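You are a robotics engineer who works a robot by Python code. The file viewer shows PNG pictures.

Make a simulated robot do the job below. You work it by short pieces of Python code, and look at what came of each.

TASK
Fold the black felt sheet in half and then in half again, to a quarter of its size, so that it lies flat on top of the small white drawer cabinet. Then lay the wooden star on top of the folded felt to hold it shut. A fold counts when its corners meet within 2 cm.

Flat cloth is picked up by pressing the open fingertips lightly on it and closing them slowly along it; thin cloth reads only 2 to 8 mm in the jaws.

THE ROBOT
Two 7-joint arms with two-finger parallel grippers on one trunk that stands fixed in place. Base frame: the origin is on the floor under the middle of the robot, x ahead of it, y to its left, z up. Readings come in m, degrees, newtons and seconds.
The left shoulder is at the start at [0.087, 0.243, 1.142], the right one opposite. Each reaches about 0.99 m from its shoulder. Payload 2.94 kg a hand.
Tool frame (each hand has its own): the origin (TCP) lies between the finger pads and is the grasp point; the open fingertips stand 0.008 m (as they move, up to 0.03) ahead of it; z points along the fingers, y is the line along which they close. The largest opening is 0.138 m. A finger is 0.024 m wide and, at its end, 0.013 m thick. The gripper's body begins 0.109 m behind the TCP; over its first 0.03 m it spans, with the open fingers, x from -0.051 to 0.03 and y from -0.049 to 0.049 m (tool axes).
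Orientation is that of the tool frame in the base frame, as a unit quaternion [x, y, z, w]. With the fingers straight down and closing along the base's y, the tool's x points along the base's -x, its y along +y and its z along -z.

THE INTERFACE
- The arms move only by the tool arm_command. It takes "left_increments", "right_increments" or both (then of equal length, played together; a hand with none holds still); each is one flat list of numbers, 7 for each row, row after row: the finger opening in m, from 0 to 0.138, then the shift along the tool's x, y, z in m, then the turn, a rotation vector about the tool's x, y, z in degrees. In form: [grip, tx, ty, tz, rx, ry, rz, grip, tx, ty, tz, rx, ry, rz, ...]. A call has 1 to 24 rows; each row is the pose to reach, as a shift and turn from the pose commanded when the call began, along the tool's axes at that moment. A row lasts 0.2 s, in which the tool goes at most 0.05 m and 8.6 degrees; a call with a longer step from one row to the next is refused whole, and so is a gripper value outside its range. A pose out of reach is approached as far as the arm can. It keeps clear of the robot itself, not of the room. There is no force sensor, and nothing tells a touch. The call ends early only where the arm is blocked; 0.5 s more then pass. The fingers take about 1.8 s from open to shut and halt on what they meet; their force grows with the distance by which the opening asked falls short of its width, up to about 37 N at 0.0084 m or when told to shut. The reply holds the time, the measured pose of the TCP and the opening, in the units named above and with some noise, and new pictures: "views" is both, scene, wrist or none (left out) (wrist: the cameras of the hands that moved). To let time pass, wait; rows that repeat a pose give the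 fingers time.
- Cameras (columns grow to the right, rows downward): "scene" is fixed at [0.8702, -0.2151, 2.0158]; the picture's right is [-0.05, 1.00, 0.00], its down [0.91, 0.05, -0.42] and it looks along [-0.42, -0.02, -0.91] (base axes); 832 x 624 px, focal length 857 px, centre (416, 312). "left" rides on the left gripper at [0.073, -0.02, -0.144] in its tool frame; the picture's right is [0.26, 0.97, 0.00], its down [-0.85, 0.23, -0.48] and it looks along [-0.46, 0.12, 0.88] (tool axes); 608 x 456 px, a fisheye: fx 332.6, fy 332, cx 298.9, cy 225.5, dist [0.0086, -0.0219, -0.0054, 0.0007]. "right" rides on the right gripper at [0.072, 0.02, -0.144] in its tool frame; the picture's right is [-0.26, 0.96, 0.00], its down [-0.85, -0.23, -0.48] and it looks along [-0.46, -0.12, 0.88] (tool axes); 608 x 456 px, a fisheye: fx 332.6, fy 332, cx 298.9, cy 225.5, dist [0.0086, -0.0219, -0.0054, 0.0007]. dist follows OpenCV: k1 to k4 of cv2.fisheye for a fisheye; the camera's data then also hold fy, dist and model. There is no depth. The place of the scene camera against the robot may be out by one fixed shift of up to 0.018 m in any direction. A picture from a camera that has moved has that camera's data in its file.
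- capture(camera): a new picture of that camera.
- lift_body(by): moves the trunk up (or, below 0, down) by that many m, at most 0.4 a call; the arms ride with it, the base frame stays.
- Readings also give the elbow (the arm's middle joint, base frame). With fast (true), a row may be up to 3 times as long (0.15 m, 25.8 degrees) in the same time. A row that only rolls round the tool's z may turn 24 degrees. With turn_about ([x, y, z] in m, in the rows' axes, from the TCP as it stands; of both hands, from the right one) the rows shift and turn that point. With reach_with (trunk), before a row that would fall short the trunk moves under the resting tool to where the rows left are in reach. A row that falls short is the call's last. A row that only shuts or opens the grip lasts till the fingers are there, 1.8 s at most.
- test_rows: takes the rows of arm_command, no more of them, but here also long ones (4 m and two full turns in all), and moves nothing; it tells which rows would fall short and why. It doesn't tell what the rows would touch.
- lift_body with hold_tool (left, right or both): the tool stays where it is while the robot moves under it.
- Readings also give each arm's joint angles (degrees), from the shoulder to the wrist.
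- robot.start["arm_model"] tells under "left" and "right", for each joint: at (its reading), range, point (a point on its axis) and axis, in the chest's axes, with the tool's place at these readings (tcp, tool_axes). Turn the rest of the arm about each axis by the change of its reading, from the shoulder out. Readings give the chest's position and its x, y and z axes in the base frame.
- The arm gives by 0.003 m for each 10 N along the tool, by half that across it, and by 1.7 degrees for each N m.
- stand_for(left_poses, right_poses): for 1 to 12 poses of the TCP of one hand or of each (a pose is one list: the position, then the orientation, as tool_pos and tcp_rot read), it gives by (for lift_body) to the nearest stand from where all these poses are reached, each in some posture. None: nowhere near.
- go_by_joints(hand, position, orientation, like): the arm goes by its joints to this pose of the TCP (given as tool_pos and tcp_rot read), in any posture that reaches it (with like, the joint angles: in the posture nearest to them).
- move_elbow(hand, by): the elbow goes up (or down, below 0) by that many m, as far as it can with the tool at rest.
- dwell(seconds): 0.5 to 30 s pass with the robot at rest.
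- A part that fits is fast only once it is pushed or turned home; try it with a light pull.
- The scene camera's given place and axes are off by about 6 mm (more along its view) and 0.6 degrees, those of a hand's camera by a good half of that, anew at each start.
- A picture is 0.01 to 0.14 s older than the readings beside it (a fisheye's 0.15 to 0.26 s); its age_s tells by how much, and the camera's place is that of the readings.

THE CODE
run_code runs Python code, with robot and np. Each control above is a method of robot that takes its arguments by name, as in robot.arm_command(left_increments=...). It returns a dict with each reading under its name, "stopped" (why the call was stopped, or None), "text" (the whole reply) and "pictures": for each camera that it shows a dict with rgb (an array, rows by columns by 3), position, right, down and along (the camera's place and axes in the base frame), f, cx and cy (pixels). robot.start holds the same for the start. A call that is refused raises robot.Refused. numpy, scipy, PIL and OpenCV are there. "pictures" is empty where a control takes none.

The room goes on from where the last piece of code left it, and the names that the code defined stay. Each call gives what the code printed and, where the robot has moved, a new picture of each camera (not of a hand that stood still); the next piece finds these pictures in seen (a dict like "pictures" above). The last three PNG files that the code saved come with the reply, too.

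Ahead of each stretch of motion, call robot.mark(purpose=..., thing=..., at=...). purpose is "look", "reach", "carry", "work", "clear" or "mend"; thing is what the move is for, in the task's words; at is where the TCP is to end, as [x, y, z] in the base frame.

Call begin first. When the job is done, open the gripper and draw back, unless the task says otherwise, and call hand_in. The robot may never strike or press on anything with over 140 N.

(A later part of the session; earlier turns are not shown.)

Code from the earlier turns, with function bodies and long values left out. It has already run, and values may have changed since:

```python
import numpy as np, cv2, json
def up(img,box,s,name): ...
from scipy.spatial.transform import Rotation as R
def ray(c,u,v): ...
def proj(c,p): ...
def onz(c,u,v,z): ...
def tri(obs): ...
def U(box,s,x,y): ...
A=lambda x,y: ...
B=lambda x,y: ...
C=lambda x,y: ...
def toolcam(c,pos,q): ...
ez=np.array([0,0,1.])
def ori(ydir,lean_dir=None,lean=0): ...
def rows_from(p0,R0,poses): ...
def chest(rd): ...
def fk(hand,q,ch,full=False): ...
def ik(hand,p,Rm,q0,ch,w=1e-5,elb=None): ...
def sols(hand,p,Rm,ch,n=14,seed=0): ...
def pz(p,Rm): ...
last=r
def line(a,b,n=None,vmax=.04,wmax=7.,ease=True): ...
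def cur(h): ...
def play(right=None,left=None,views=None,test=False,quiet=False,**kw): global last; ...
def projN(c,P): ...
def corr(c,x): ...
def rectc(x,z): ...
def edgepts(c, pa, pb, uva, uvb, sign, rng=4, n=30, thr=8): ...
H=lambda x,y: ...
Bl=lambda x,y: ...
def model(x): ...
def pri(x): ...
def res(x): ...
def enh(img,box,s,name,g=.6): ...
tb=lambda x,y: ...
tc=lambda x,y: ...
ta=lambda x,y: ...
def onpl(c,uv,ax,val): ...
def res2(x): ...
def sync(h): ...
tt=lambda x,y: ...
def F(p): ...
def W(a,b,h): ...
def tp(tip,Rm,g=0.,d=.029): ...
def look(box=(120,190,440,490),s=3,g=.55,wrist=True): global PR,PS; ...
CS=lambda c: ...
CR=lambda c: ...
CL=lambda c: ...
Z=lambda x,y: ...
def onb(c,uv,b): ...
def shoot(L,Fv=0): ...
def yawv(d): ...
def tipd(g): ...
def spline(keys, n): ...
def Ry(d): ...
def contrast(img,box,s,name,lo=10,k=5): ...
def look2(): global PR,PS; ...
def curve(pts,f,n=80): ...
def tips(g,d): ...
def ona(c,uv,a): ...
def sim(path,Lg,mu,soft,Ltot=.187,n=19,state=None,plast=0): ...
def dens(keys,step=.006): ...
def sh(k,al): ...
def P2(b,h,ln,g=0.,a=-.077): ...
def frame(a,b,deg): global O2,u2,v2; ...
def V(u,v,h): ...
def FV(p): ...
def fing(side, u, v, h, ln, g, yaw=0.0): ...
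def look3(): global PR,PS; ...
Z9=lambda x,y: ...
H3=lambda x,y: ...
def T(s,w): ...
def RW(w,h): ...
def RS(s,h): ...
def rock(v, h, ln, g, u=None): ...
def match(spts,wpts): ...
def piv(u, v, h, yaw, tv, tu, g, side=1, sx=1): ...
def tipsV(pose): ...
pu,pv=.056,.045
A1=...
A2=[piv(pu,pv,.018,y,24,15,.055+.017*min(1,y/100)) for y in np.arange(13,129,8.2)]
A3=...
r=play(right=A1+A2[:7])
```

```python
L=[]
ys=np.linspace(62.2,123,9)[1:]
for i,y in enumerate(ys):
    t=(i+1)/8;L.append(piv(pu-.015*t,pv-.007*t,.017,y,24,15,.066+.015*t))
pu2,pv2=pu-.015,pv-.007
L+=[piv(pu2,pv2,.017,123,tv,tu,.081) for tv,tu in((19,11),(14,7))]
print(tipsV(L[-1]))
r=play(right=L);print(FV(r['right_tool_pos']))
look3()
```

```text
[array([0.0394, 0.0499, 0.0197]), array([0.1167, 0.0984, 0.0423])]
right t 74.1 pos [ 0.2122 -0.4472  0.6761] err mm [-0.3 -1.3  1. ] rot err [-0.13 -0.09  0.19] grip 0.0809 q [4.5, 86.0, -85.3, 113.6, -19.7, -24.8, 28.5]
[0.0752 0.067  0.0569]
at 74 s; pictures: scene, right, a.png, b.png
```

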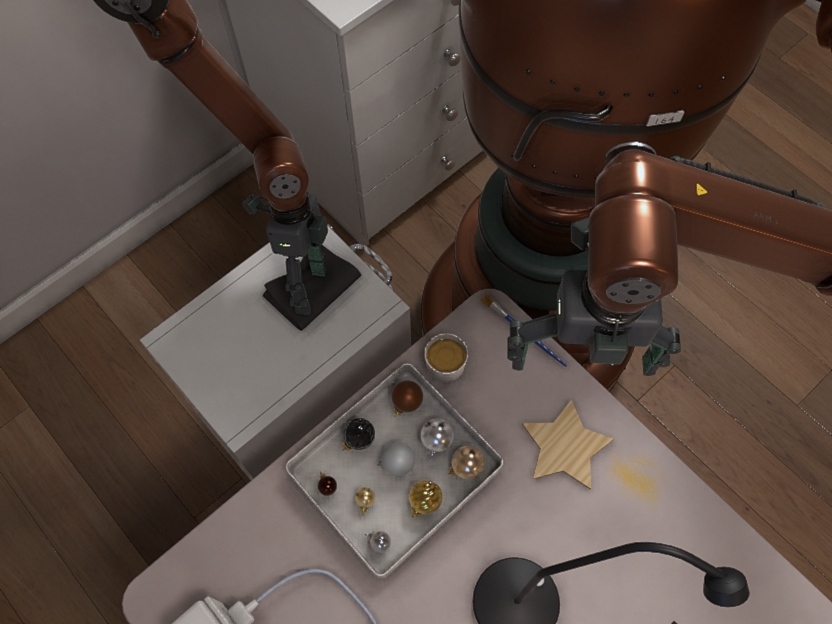

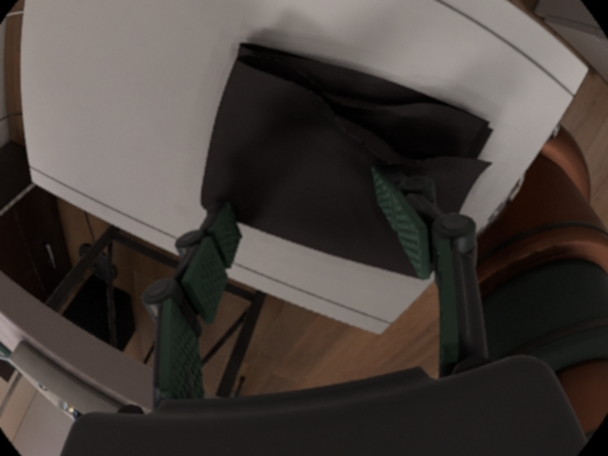

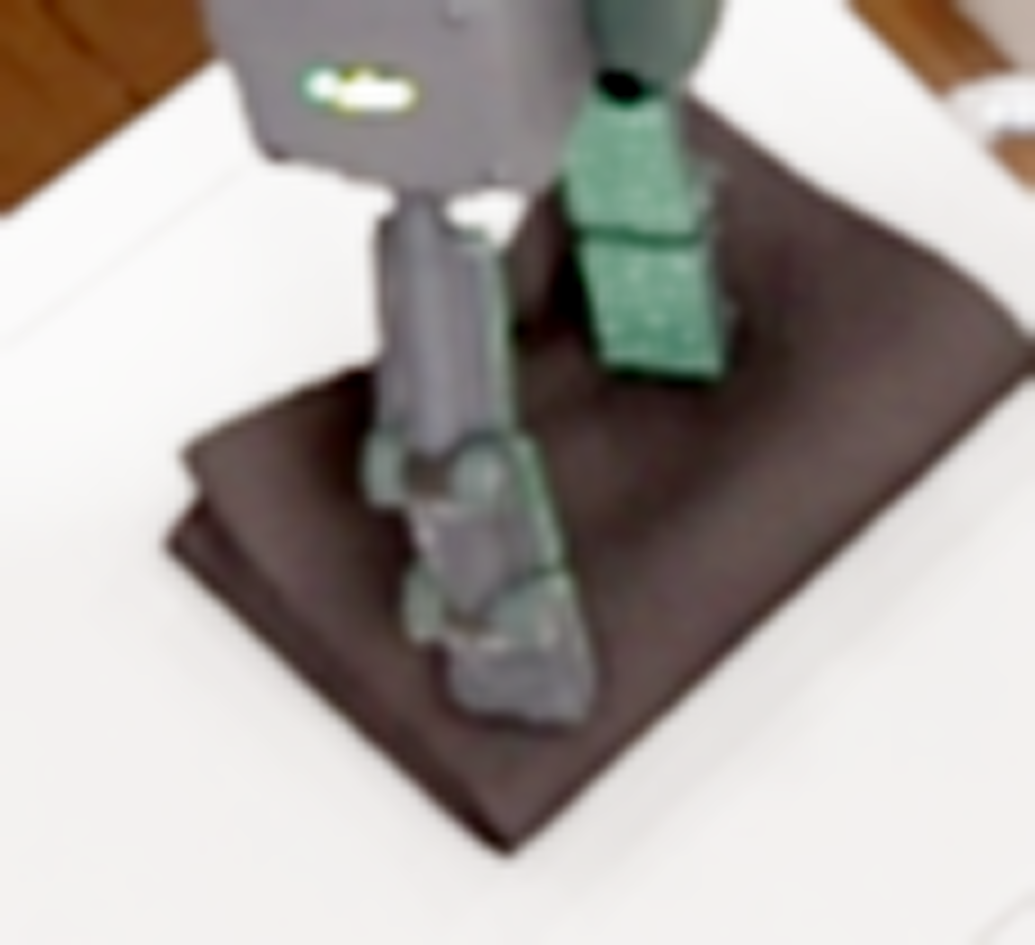

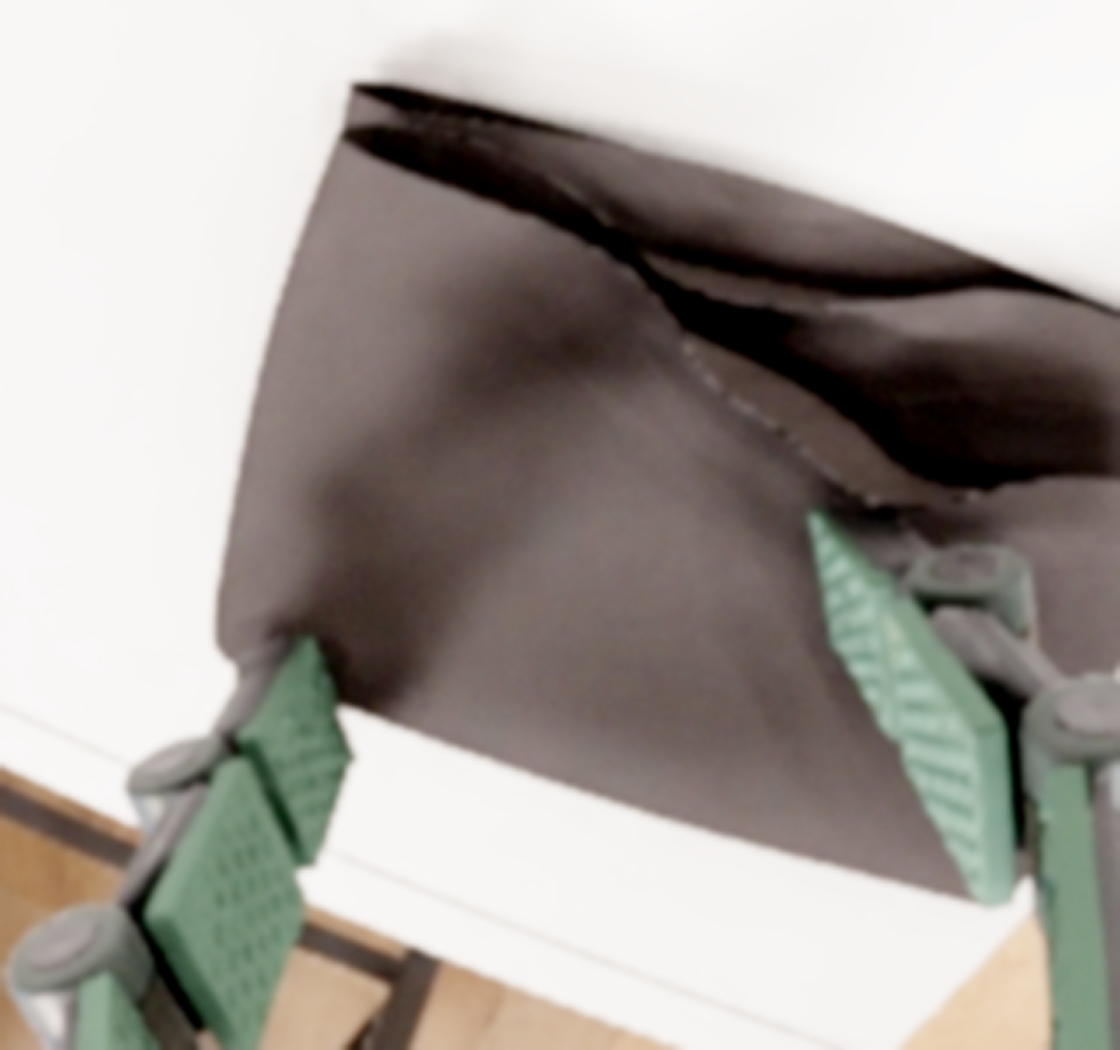

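```python
PSu,PRu=PS,PR
def look4(box=(150,20,510,300),s=3.2):
    ps=[robot.capture(camera='scene')['pictures']['scene'] for i in range(2)]
    pr=[robot.capture(camera='right')['pictures']['right'] for i in range(2)]
    global PS,PR,H3,Z9
    PS,PR=ps[0],pr[0]
    contrast(np.mean([p['rgb'] for p in ps],0),(250,230,372,345),8,'a.png',lo=15,k=6)
    contrast(np.mean([p['rgb'] for p in pr],0),box,s,'b.png',lo=5,k=5)
    Z9=lambda x,y:U((250,230),8,x,y);H3=lambda x,y:U(box[:2],s,x,y)
look4()
```

```text
at 74 s; pictures: a.png, b.png
```

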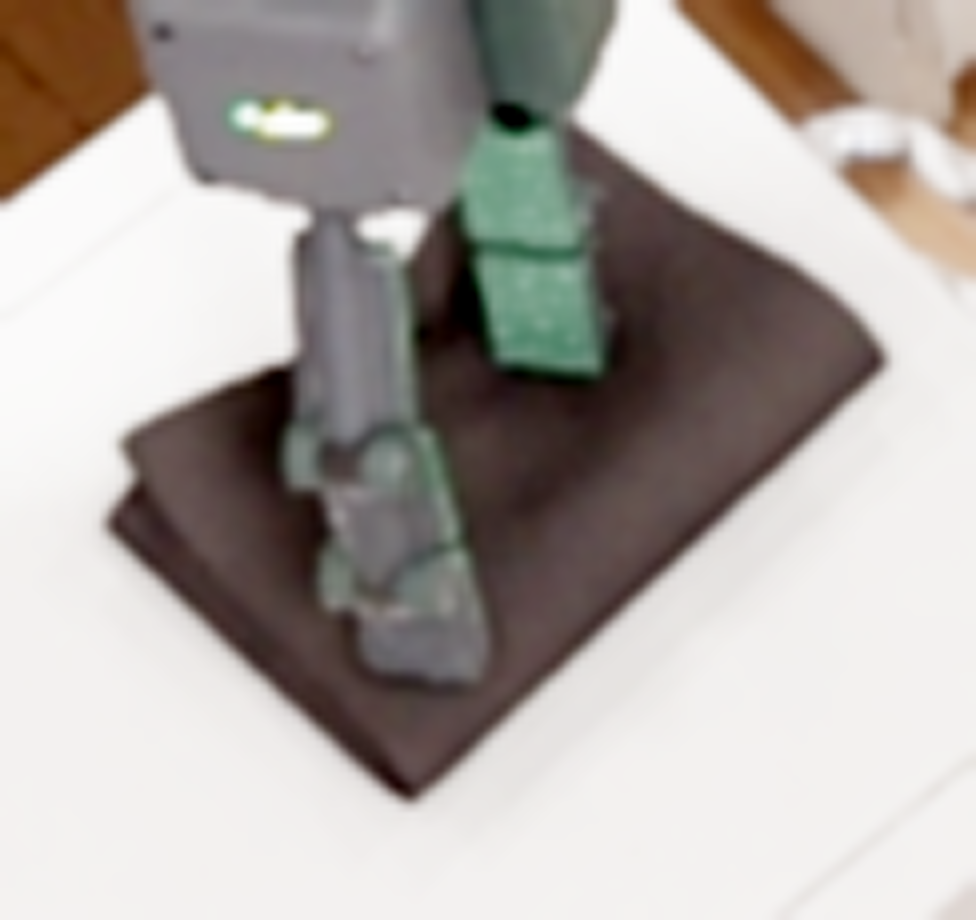

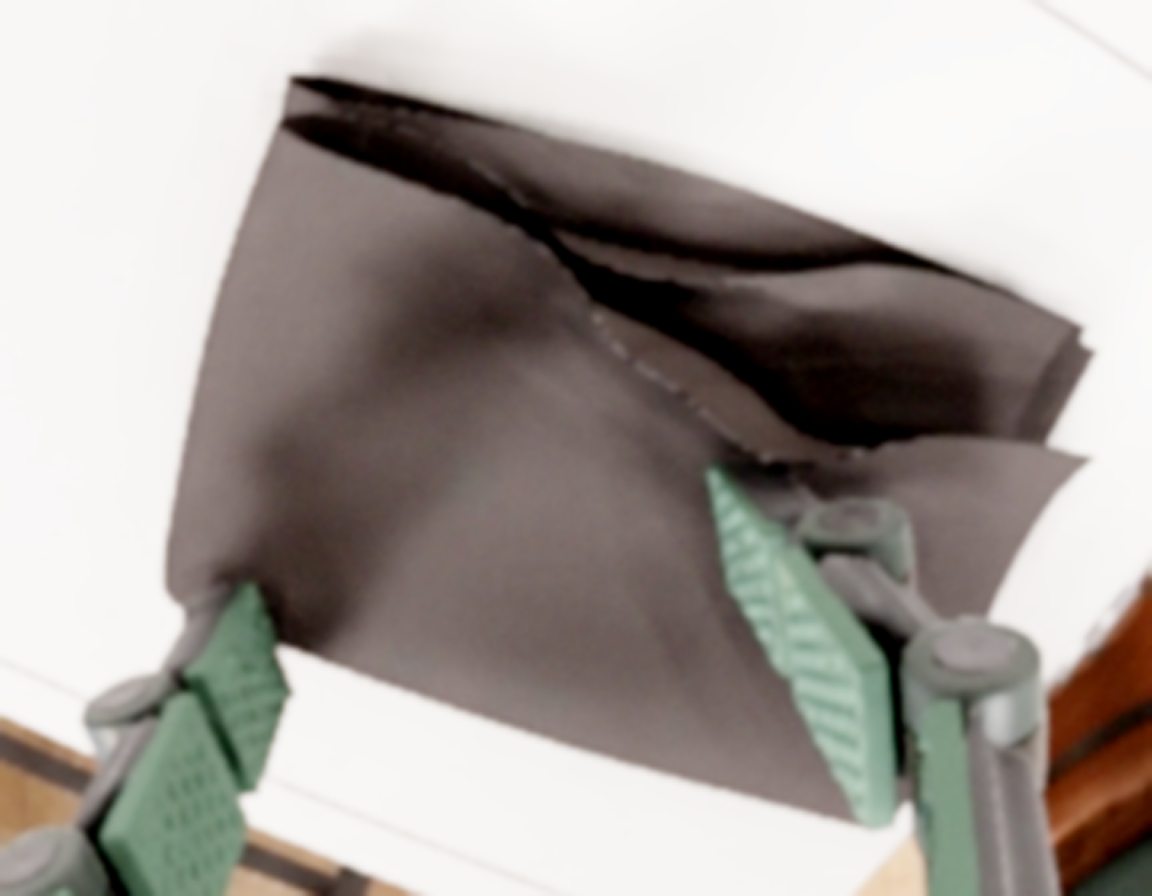

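```python
print('spine base',RW((289,76),.005),RS((106,524),.005),T((106,524),(289,76)))
print('spine flap',T((121,443),(281,122)))
print('base outer',RW((1097,350),.001),'next',[RW((1082,326),h) for h in(.005,.012,.02)])
print('flap outer',[RW((1092,460),h) for h in(.03,.04,.05)])
print('apex near',RS((889,360),.014),'apex spine',RS((412,803),.012),'mid',RS((650,580),.012))
print('base edge',[RW(w,.003) for w in[(520,127),(750,195),(950,270)]])
print('near edge',[RS(s,.02) for s in[(575,125),(680,200),(800,268)]])
print('lip',[RW(w,.03) for w in[(590,300),(680,390),(770,460),(900,440)]])
Rt=R.from_quat(last['right_tcp_rot']);print(tipsV((.081,np.array(last['right_tool_pos']),Rt)))
```

```text
spine base [0.1422 0.0066 0.005 ] [0.14   0.0007 0.005 ] (array([0.1406, 0.0046, 0.0117]), 0.0009)
spine flap (array([0.1304, 0.005 , 0.039 ]), 0.0008)
base outer [-0.0056 -0.0018  0.001 ] next [array([ 0.0011, -0.005 ,  0.005 ]), array([ 0.0043, -0.0062,  0.012 ]), array([ 0.0079, -0.0076,  0.02  ])]
flap outer [array([-0.0011,  0.0088,  0.03  ]), array([0.0043, 0.0059, 0.04  ]), array([0.0097, 0.003 , 0.05  ])]
apex near [-0.0126  0.0991  0.014 ] apex spine [0.1374 0.1048 0.012 ] mid [0.063  0.1012 0.012 ]
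base edge [array([0.1018, 0.0038, 0.003 ]), array([0.0625, 0.0006, 0.003 ]), array([ 0.0265, -0.0022,  0.003 ])]
near edge [array([-0.0006,  0.0059,  0.02  ]), array([-0.0047,  0.0376,  0.02  ]), array([-0.0123,  0.07  ,  0.02  ])]
lip [array([0.0806, 0.0192, 0.03  ]), array([0.063 , 0.0274, 0.03  ]), array([0.0456, 0.0325, 0.03  ]), array([0.0288, 0.0204, 0.03  ])]
[array([0.0403, 0.0486, 0.0206]), array([0.1173, 0.0974, 0.0434])]
at 74 s; pictures: none, as the robot has not moved
```

```python
L=[piv(pu2+du,pv2+dv,h,123,tv,tu,.081) for du,dv,h,tv,tu in((0,0,.016,9,4),(0,.001,.014,5,2),(0,.002,.011,2,1),(0,.003,.008,0,0),(0,.003,.007,-1.5,0),(0,.003,.006,-2,0),(0,.003,.006,-2,0))]
print(tipsV(L[-1]))
r=play(right=L);print(tipsV((.081,np.array(last['right_tool_pos']),R.from_quat(last['right_tcp_rot']))))
look4()
```

```text
[array([0.0396, 0.0532, 0.0058]), array([0.1184, 0.1044, 0.0025])]
right t 75.6 pos [ 0.226  -0.4431  0.6536] err mm [ 2.1 -1.9  4.4] rot err [ 0.11 -0.55  0.21] grip 0.0817 q [31.4, 80.7, -105.8, 116.4, 24.3, -34.5, 1.2]
[array([0.0427, 0.0533, 0.0098]), array([0.1213, 0.1048, 0.0073])]
at 76 s; pictures: scene, right, a.png, b.png
```

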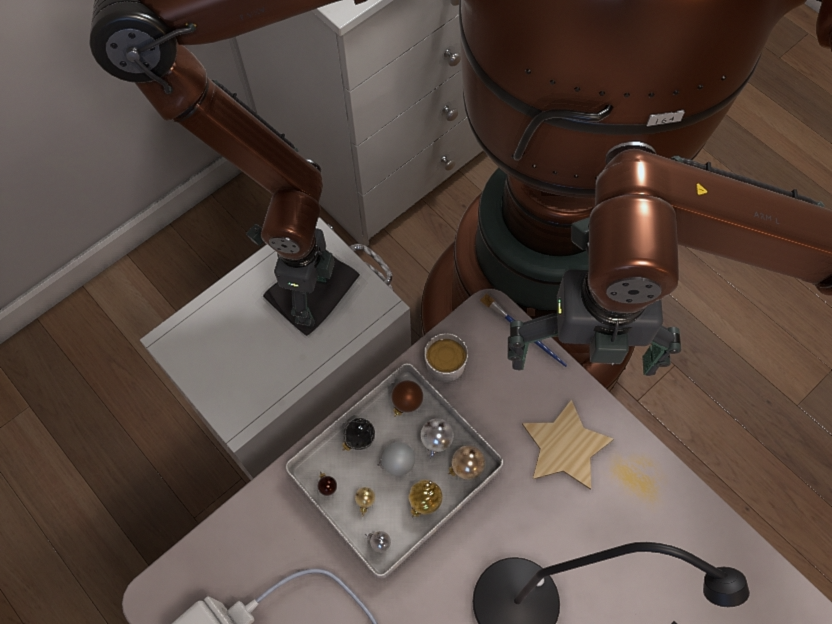

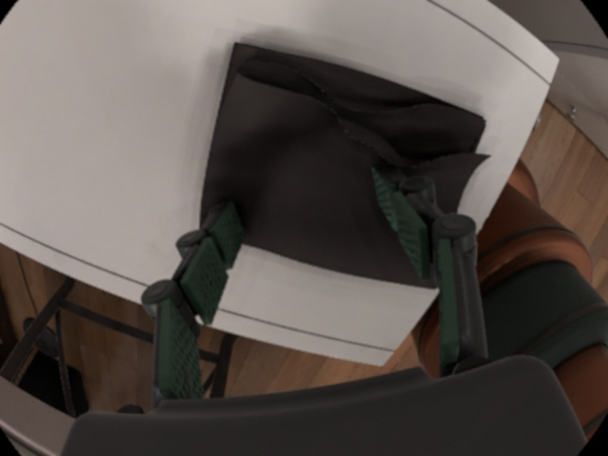

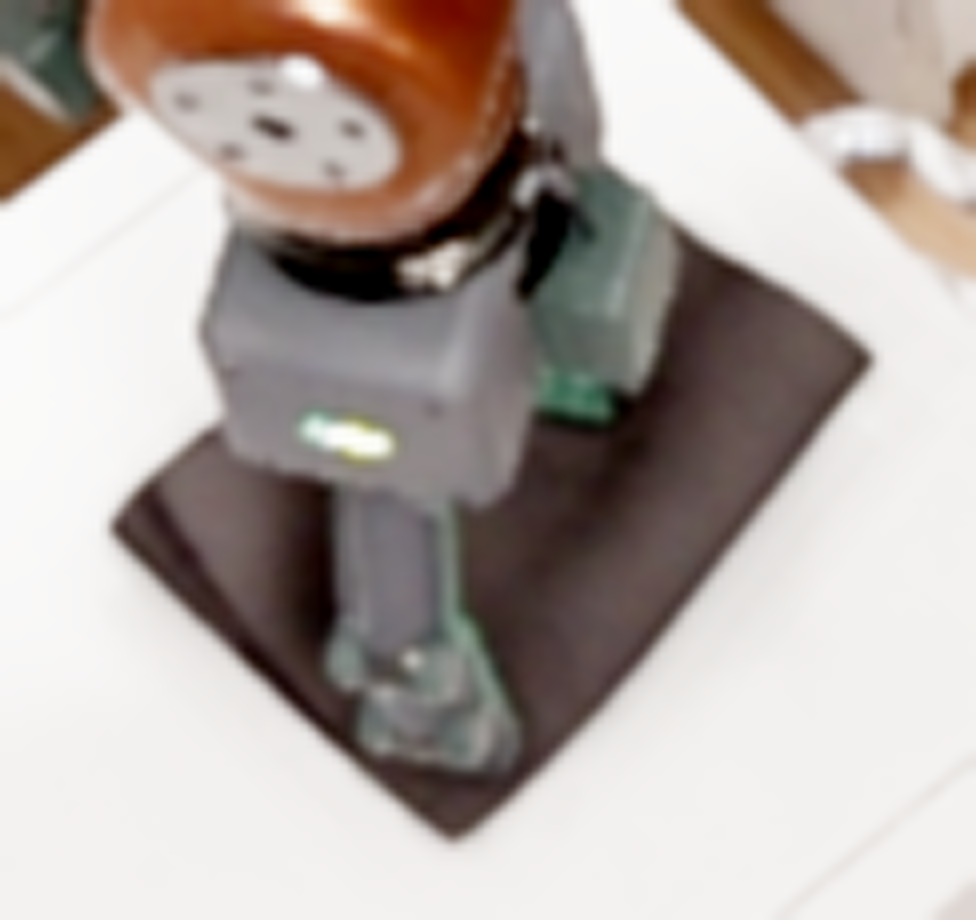

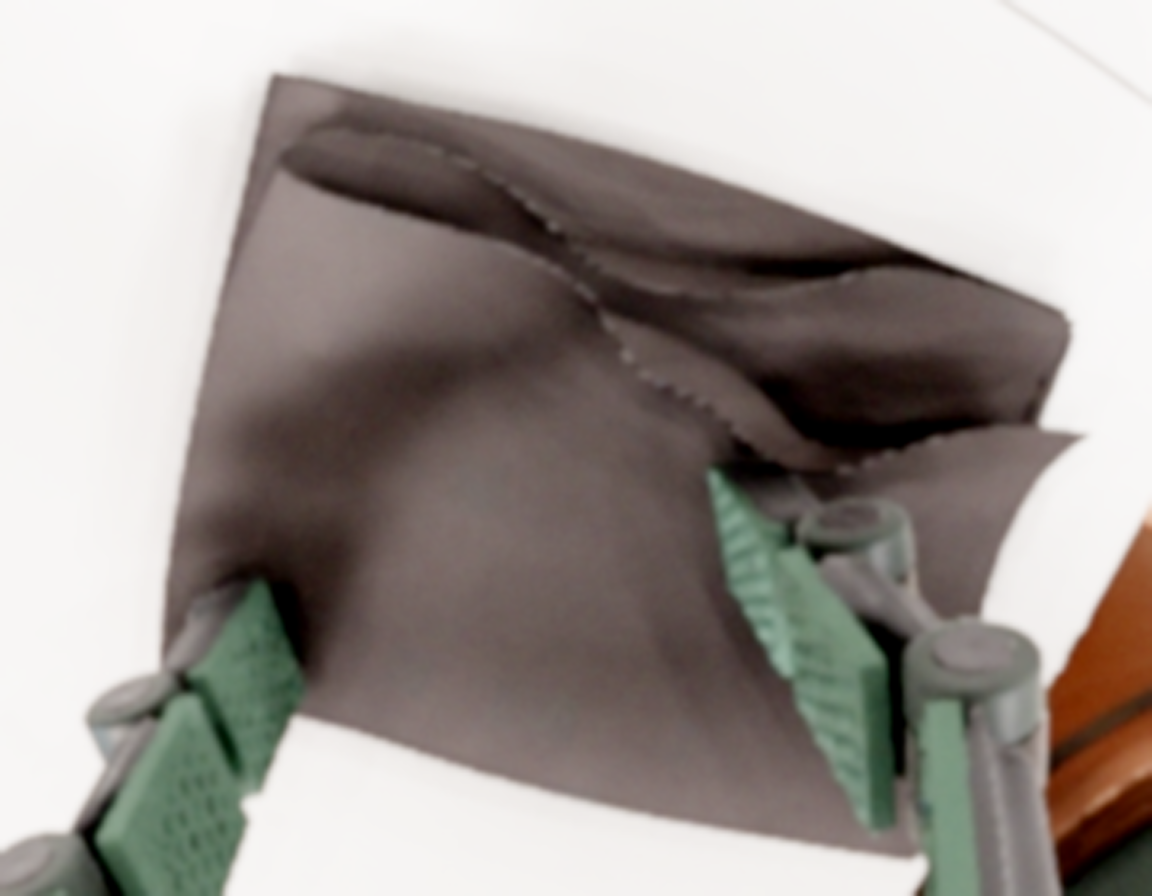

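```python
PSv,PRv=PS,PR
print('spine base',RW((272,74),.005),RS((110,527),.005),T((110,527),(272,74)))
for s in[(145,500),(150,485),(160,510)]: print('spine flap',T(s,(279,160)))
print([RW((279,160),h) for h in(.02,.03,.04)])
print('near corners',RW((1072,325),.003),[RW((1062,312),h) for h in(.005,.012)])
print('flap outer',[RW((1090,436),h) for h in(.03,.04,.05)])
print('apex near',RS((876,360),.014),'apex spine',RS((453,843),.005),'mid',RS((680,620),.008),RW((560,785),.008))
print('lip',[RW(w,.025) for w in[(600,315),(680,390),(800,470),(900,448)]])
```

```text
spine base [0.1401 0.0067 0.005 ] [0.1398 0.0019 0.005 ] (array([0.14  , 0.006 , 0.0113]), 0.0014)
spine flap (array([0.1329, 0.0169, 0.0317]), 0.0025)
spine flap (array([0.1314, 0.017 , 0.0371]), 0.0017)
spine flap (array([0.1324, 0.018 , 0.027 ]), 0.0011)
[array([0.1326, 0.019 , 0.02  ]), array([0.131 , 0.0184, 0.03  ]), array([0.1295, 0.0178, 0.04  ])]
near corners [-0.0043 -0.0029  0.003 ] [array([ 0.0001, -0.004 ,  0.005 ]), array([ 0.0045, -0.0035,  0.012 ])]
flap outer [array([0.0011, 0.0136, 0.03  ]), array([0.0083, 0.0133, 0.04  ]), array([0.0156, 0.013 , 0.05  ])]
apex near [-0.0104  0.0971  0.014 ] apex spine [0.1359 0.1156 0.005 ] mid [0.0639 0.1117 0.008 ] [0.0542 0.1144 0.008 ]
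lip [array([0.0818, 0.0264, 0.025 ]), array([0.0667, 0.033 , 0.025 ]), array([0.0441, 0.0381, 0.025 ]), array([0.0298, 0.029 , 0.025 ])]
at 76 s; pictures: none, as the robot has not moved
```

```python
L=[piv(pu2-.001,pv2+.003,h,123,tv,0,.081) for h,tv in((.011,-1),(.02,0),(.032,0),(.044,0),(.05,0))]
r=play(right=L);print(tipsV((.081,np.array(last['right_tool_pos']),R.from_quat(last['right_tcp_rot']))))
look4()
```

```text
right t 76.9 pos [ 0.2221 -0.442   0.6943] err mm [-0.2 -1.6 -0.8] rot err [-0.18 -0.15  0.05] grip 0.0809 q [31.3, 86.5, -104.7, 124.0, 21.8, -37.4, 2.2]
[array([0.0397, 0.0519, 0.0491]), array([0.1185, 0.1031, 0.0494])]
at 77 s; pictures: scene, right, a.png, b.png
```

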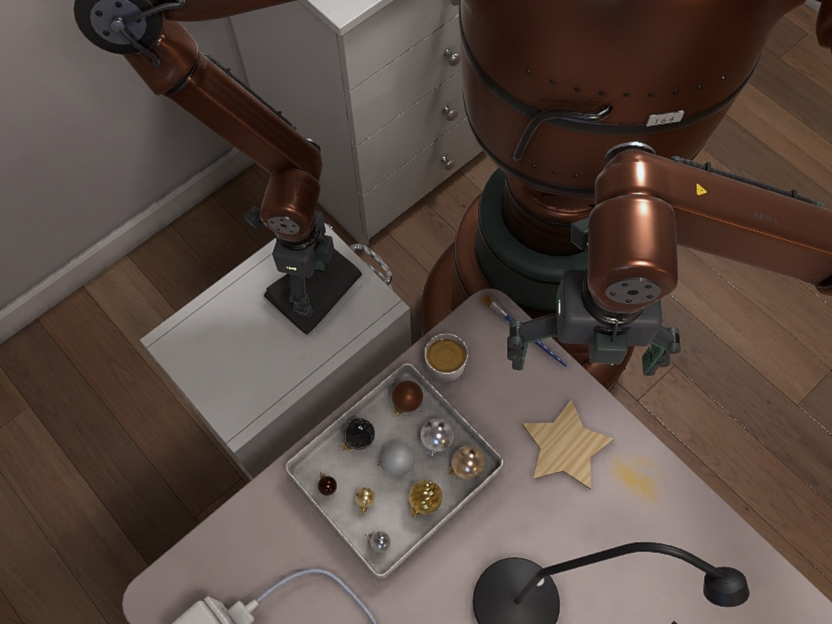

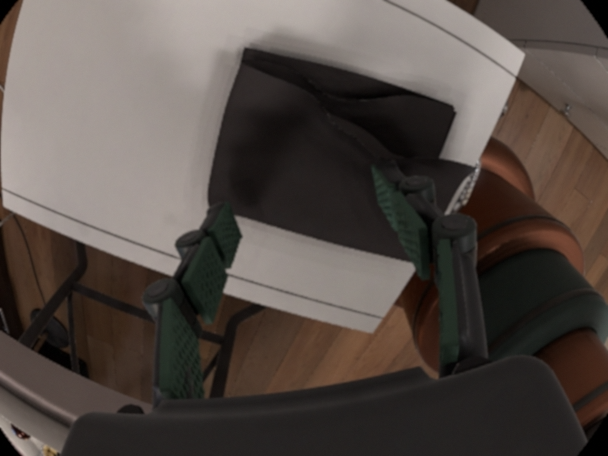

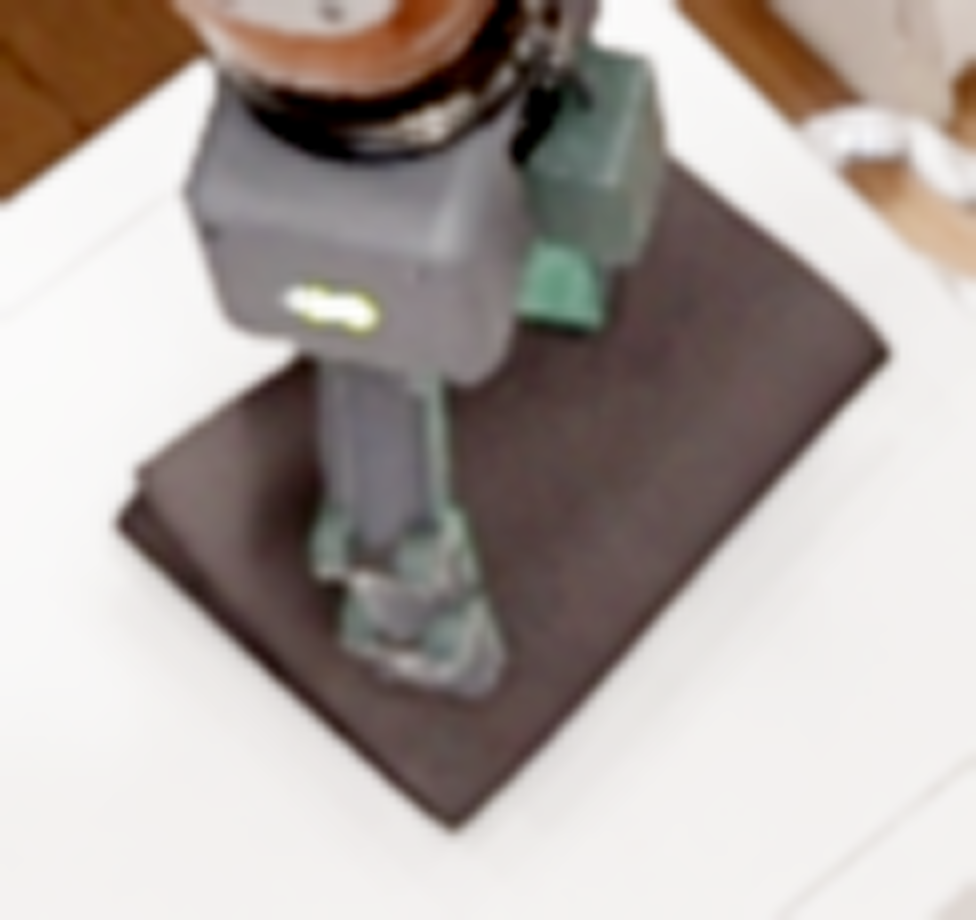

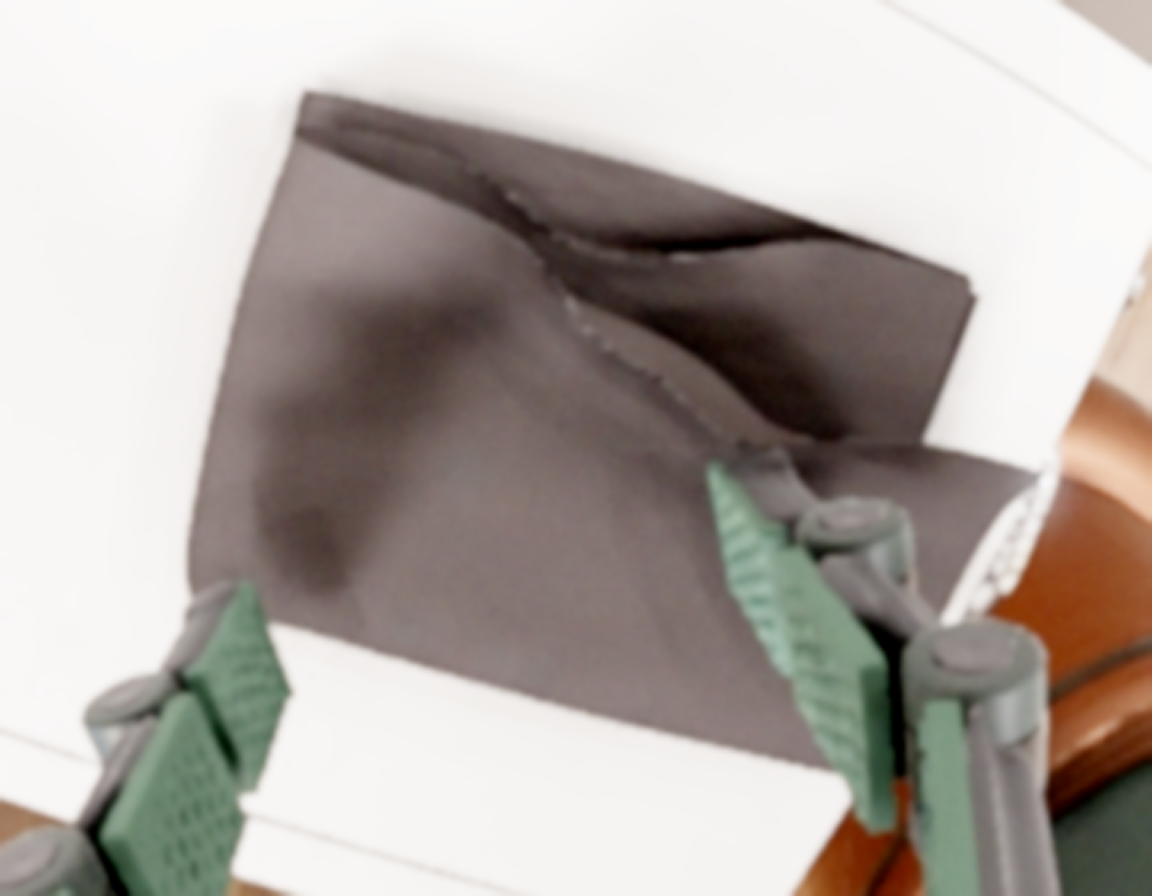

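```python
PSw,PRw=PS,PR
L=[]
ys=np.linspace(123,182,9)[1:]
for i,y in enumerate(ys):
    t=(i+1)/8;s_=min(1,t*2)
    L.append(piv(.040,.041-.004*t,.048-.025*s_,y,15*s_,8*s_,.081-.041*t))
print(tipsV(L[-1]))
L+=[piv(.040,.036,h,182,tv,tu,g) for h,tv,tu,g in((.016,13,5,.04),(.009,11,2,.04),(.0045,8,0,.04),(.003,5,0,.04),(.003,4,0,.045),(.003,3,0,.051),(.005,-1,0,.051),(.006,-3,0,.051))]
print(tipsV(L[-5]),tipsV(L[-1]),play(right=L,test=True))
```

```text
[array([0.029 , 0.0417, 0.0259]), array([0.0282, 0.0929, 0.0396])]
[array([0.0288, 0.0411, 0.0035]), array([0.027 , 0.0939, 0.0081])] [array([0.0288, 0.0411, 0.0057]), array([0.0266, 0.105 , 0.0024])] every row is in reach
at 77 s; pictures: scene
```

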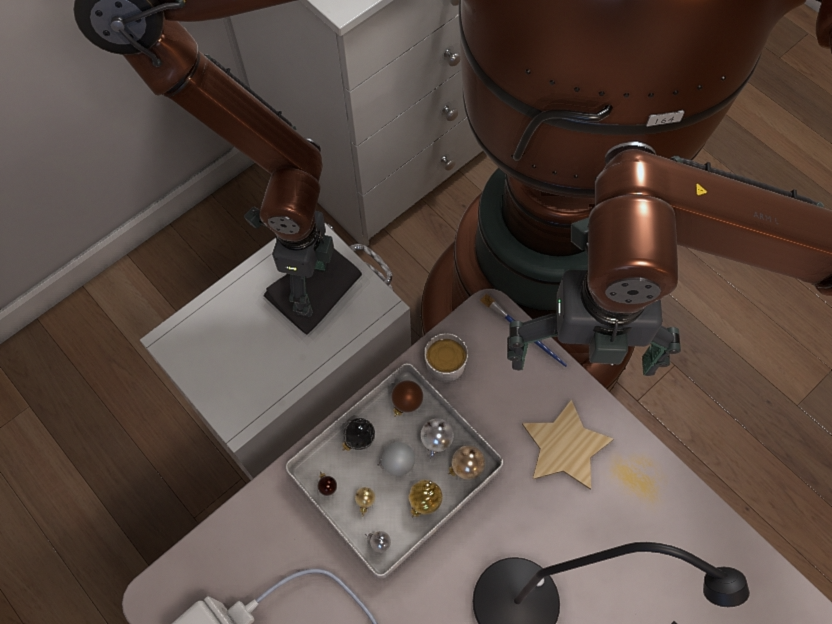

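```python
LL=L
robot.mark(purpose='work',thing='black felt sheet',at=[float(v) for v in LL[-1][1]])
r=play(right=LL[:9]);print(tipsV((.04,np.array(last['right_tool_pos']),R.from_quat(last['right_tcp_rot']))))
look4((130,10,490,330),3.2)
```

```text
right t 79.6 pos [ 0.1753 -0.4218  0.6729] err mm [0.2 0.5 0.6] rot err [-0.13 -0.25  0.01] grip 0.0397 q [28.1, 86.7, -112.9, 110.3, -27.6, -10.8, -13.2]
[array([0.0289, 0.0415, 0.0187]), array([0.0275, 0.0931, 0.0307])]
at 80 s; pictures: scene, right, a.png, b.png
```

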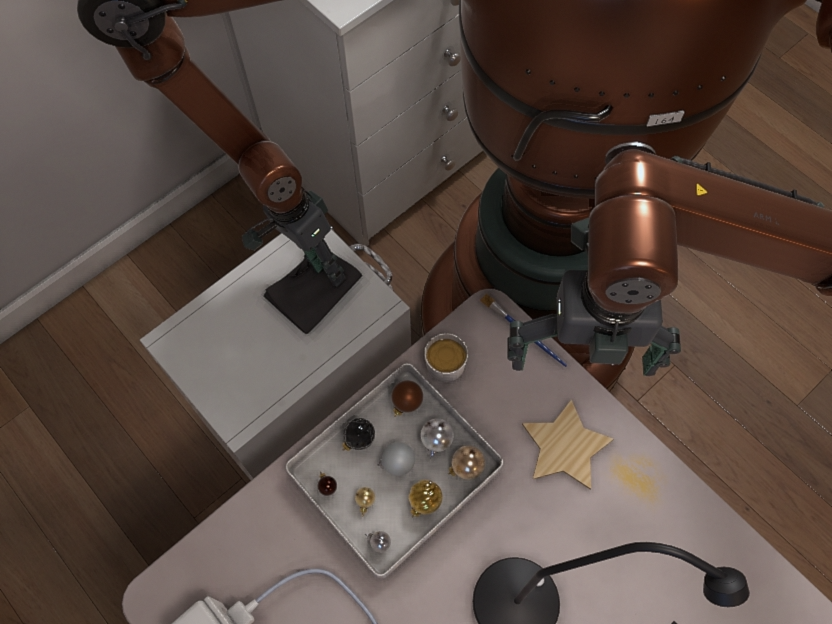

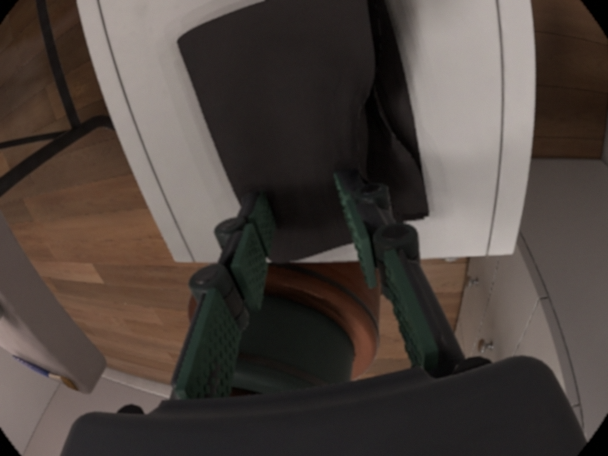

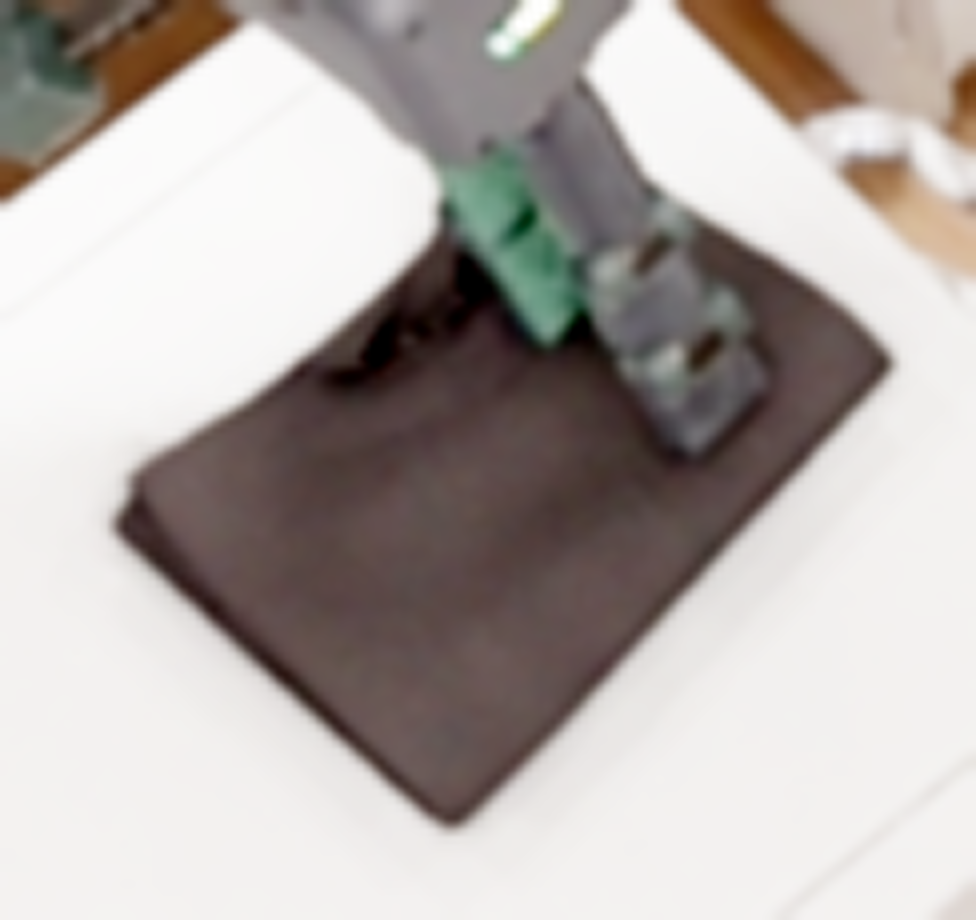

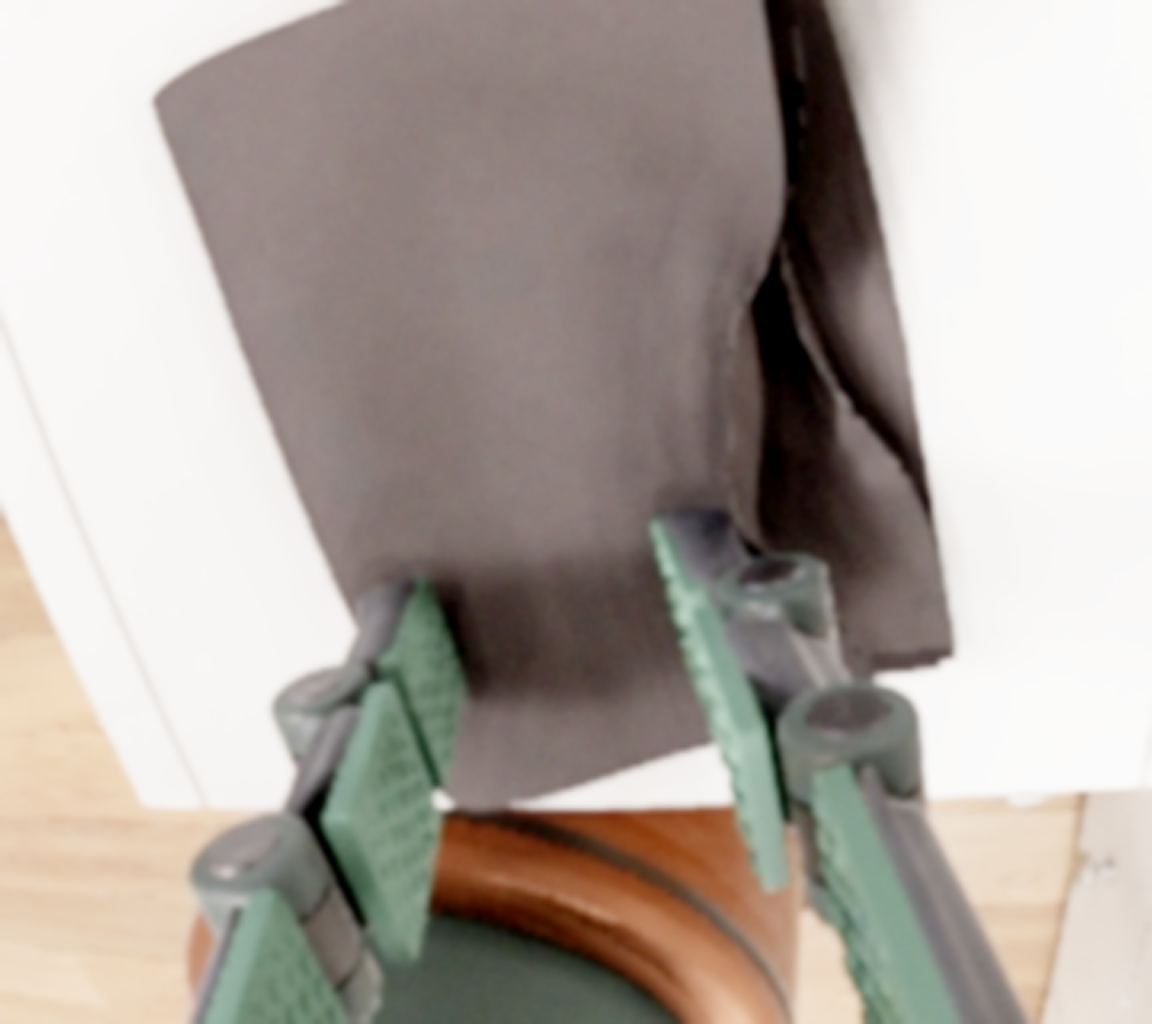

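```python
print('base corner',RW((952,655),.003),RW((940,663),.001),'edge',RW((900,320),.003))
print('apex near',RS((893,362),.016),'mid',RS((660,615),.012),'spine',RS((453,828),.008))
print('apex wrist',[RW(w,.015) for w in[(153,100),(250,370),(350,610),(455,805)]])
print('lip',[RW(w,.028) for w in[(783,200),(745,310),(727,420),(735,500),(755,545)]])
print('inner edge',[RW(w,.015) for w in[(783,250),(820,360),(860,415),(925,500)]])
print('spine',RS((113,524),.006),RS((135,478),.033))
print('near edge',[RW(w,.022) for w in[(520,800),(600,775),(710,745)]])
```

```text
base corner [-0.0054 -0.005   0.003 ] [-0.0084 -0.0026  0.001 ] edge [0.0638 0.     0.003 ]
apex near [-0.0123  0.101   0.016 ] mid [0.0673 0.1093 0.012 ] spine [0.1341 0.1141 0.008 ]
apex wrist [array([0.1314, 0.1155, 0.015 ]), array([0.0777, 0.1142, 0.015 ]), array([0.0252, 0.1115, 0.015 ]), array([-0.027 ,  0.1043,  0.015 ])]
lip [array([0.0909, 0.016 , 0.028 ]), array([0.0752, 0.0243, 0.028 ]), array([0.0581, 0.03  , 0.028 ]), array([0.0444, 0.0309, 0.028 ]), array([0.036 , 0.0289, 0.028 ])]
inner edge [array([0.0809, 0.0177, 0.015 ]), array([0.0619, 0.0146, 0.015 ]), array([0.0516, 0.0093, 0.015 ]), array([ 0.0349, -0.0004,  0.015 ])]
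spine [0.139  0.0023 0.006 ] [0.1333 0.0103 0.033 ]
near edge [array([-0.0204,  0.0855,  0.022 ]), array([-0.0149,  0.067 ,  0.022 ]), array([-0.009 ,  0.0437,  0.022 ])]
at 80 s; pictures: none, as the robot has not moved
```

```python
r=play(right=LL[9:]);tv_=tipsV((.051,np.array(last['right_tool_pos']),R.from_quat(last['right_tcp_rot'])));print(tv_)
def two(uR,vR,hR,hL,g,yaw=182):
    # finger R's tip centre at (uR,vR,hR) on the crease, finger L's tip at height hL
    ln=np.degrees(np.arcsin((hR-hL)/(g+.013)))
    Rm=R.from_rotvec(ez*np.radians(yaw))*R.from_rotvec(np.cross(ez,v2)*np.radians(ln))*ori(v2)
    return (g,V(uR,vR,hR)-Rm.apply([0,-(g/2+.0065),tipd(g)]),Rm)
hR=min(tv_[1][2],.008)-.003;print(hR,tipsV(two(.0266,.105,hR,.006,.08)))
look4((130,10,490,330),3.2)
```

```text
right t 81.4 pos [ 0.1815 -0.4101  0.6546] err mm [-0.9 -0.8  2. ] rot err [ 0.27 -0.11 -0.05] grip 0.0509 q [46.5, 75.3, -131.3, 119.7, 5.5, -37.3, -31.5]
[array([0.0286, 0.0401, 0.0076]), array([0.0264, 0.104 , 0.0045])]
0.001535760499023822 [array([0.0298, 0.0122, 0.006 ]), array([0.0266, 0.105 , 0.0015])]
at 81 s; pictures: scene, right, a.png, b.png
```

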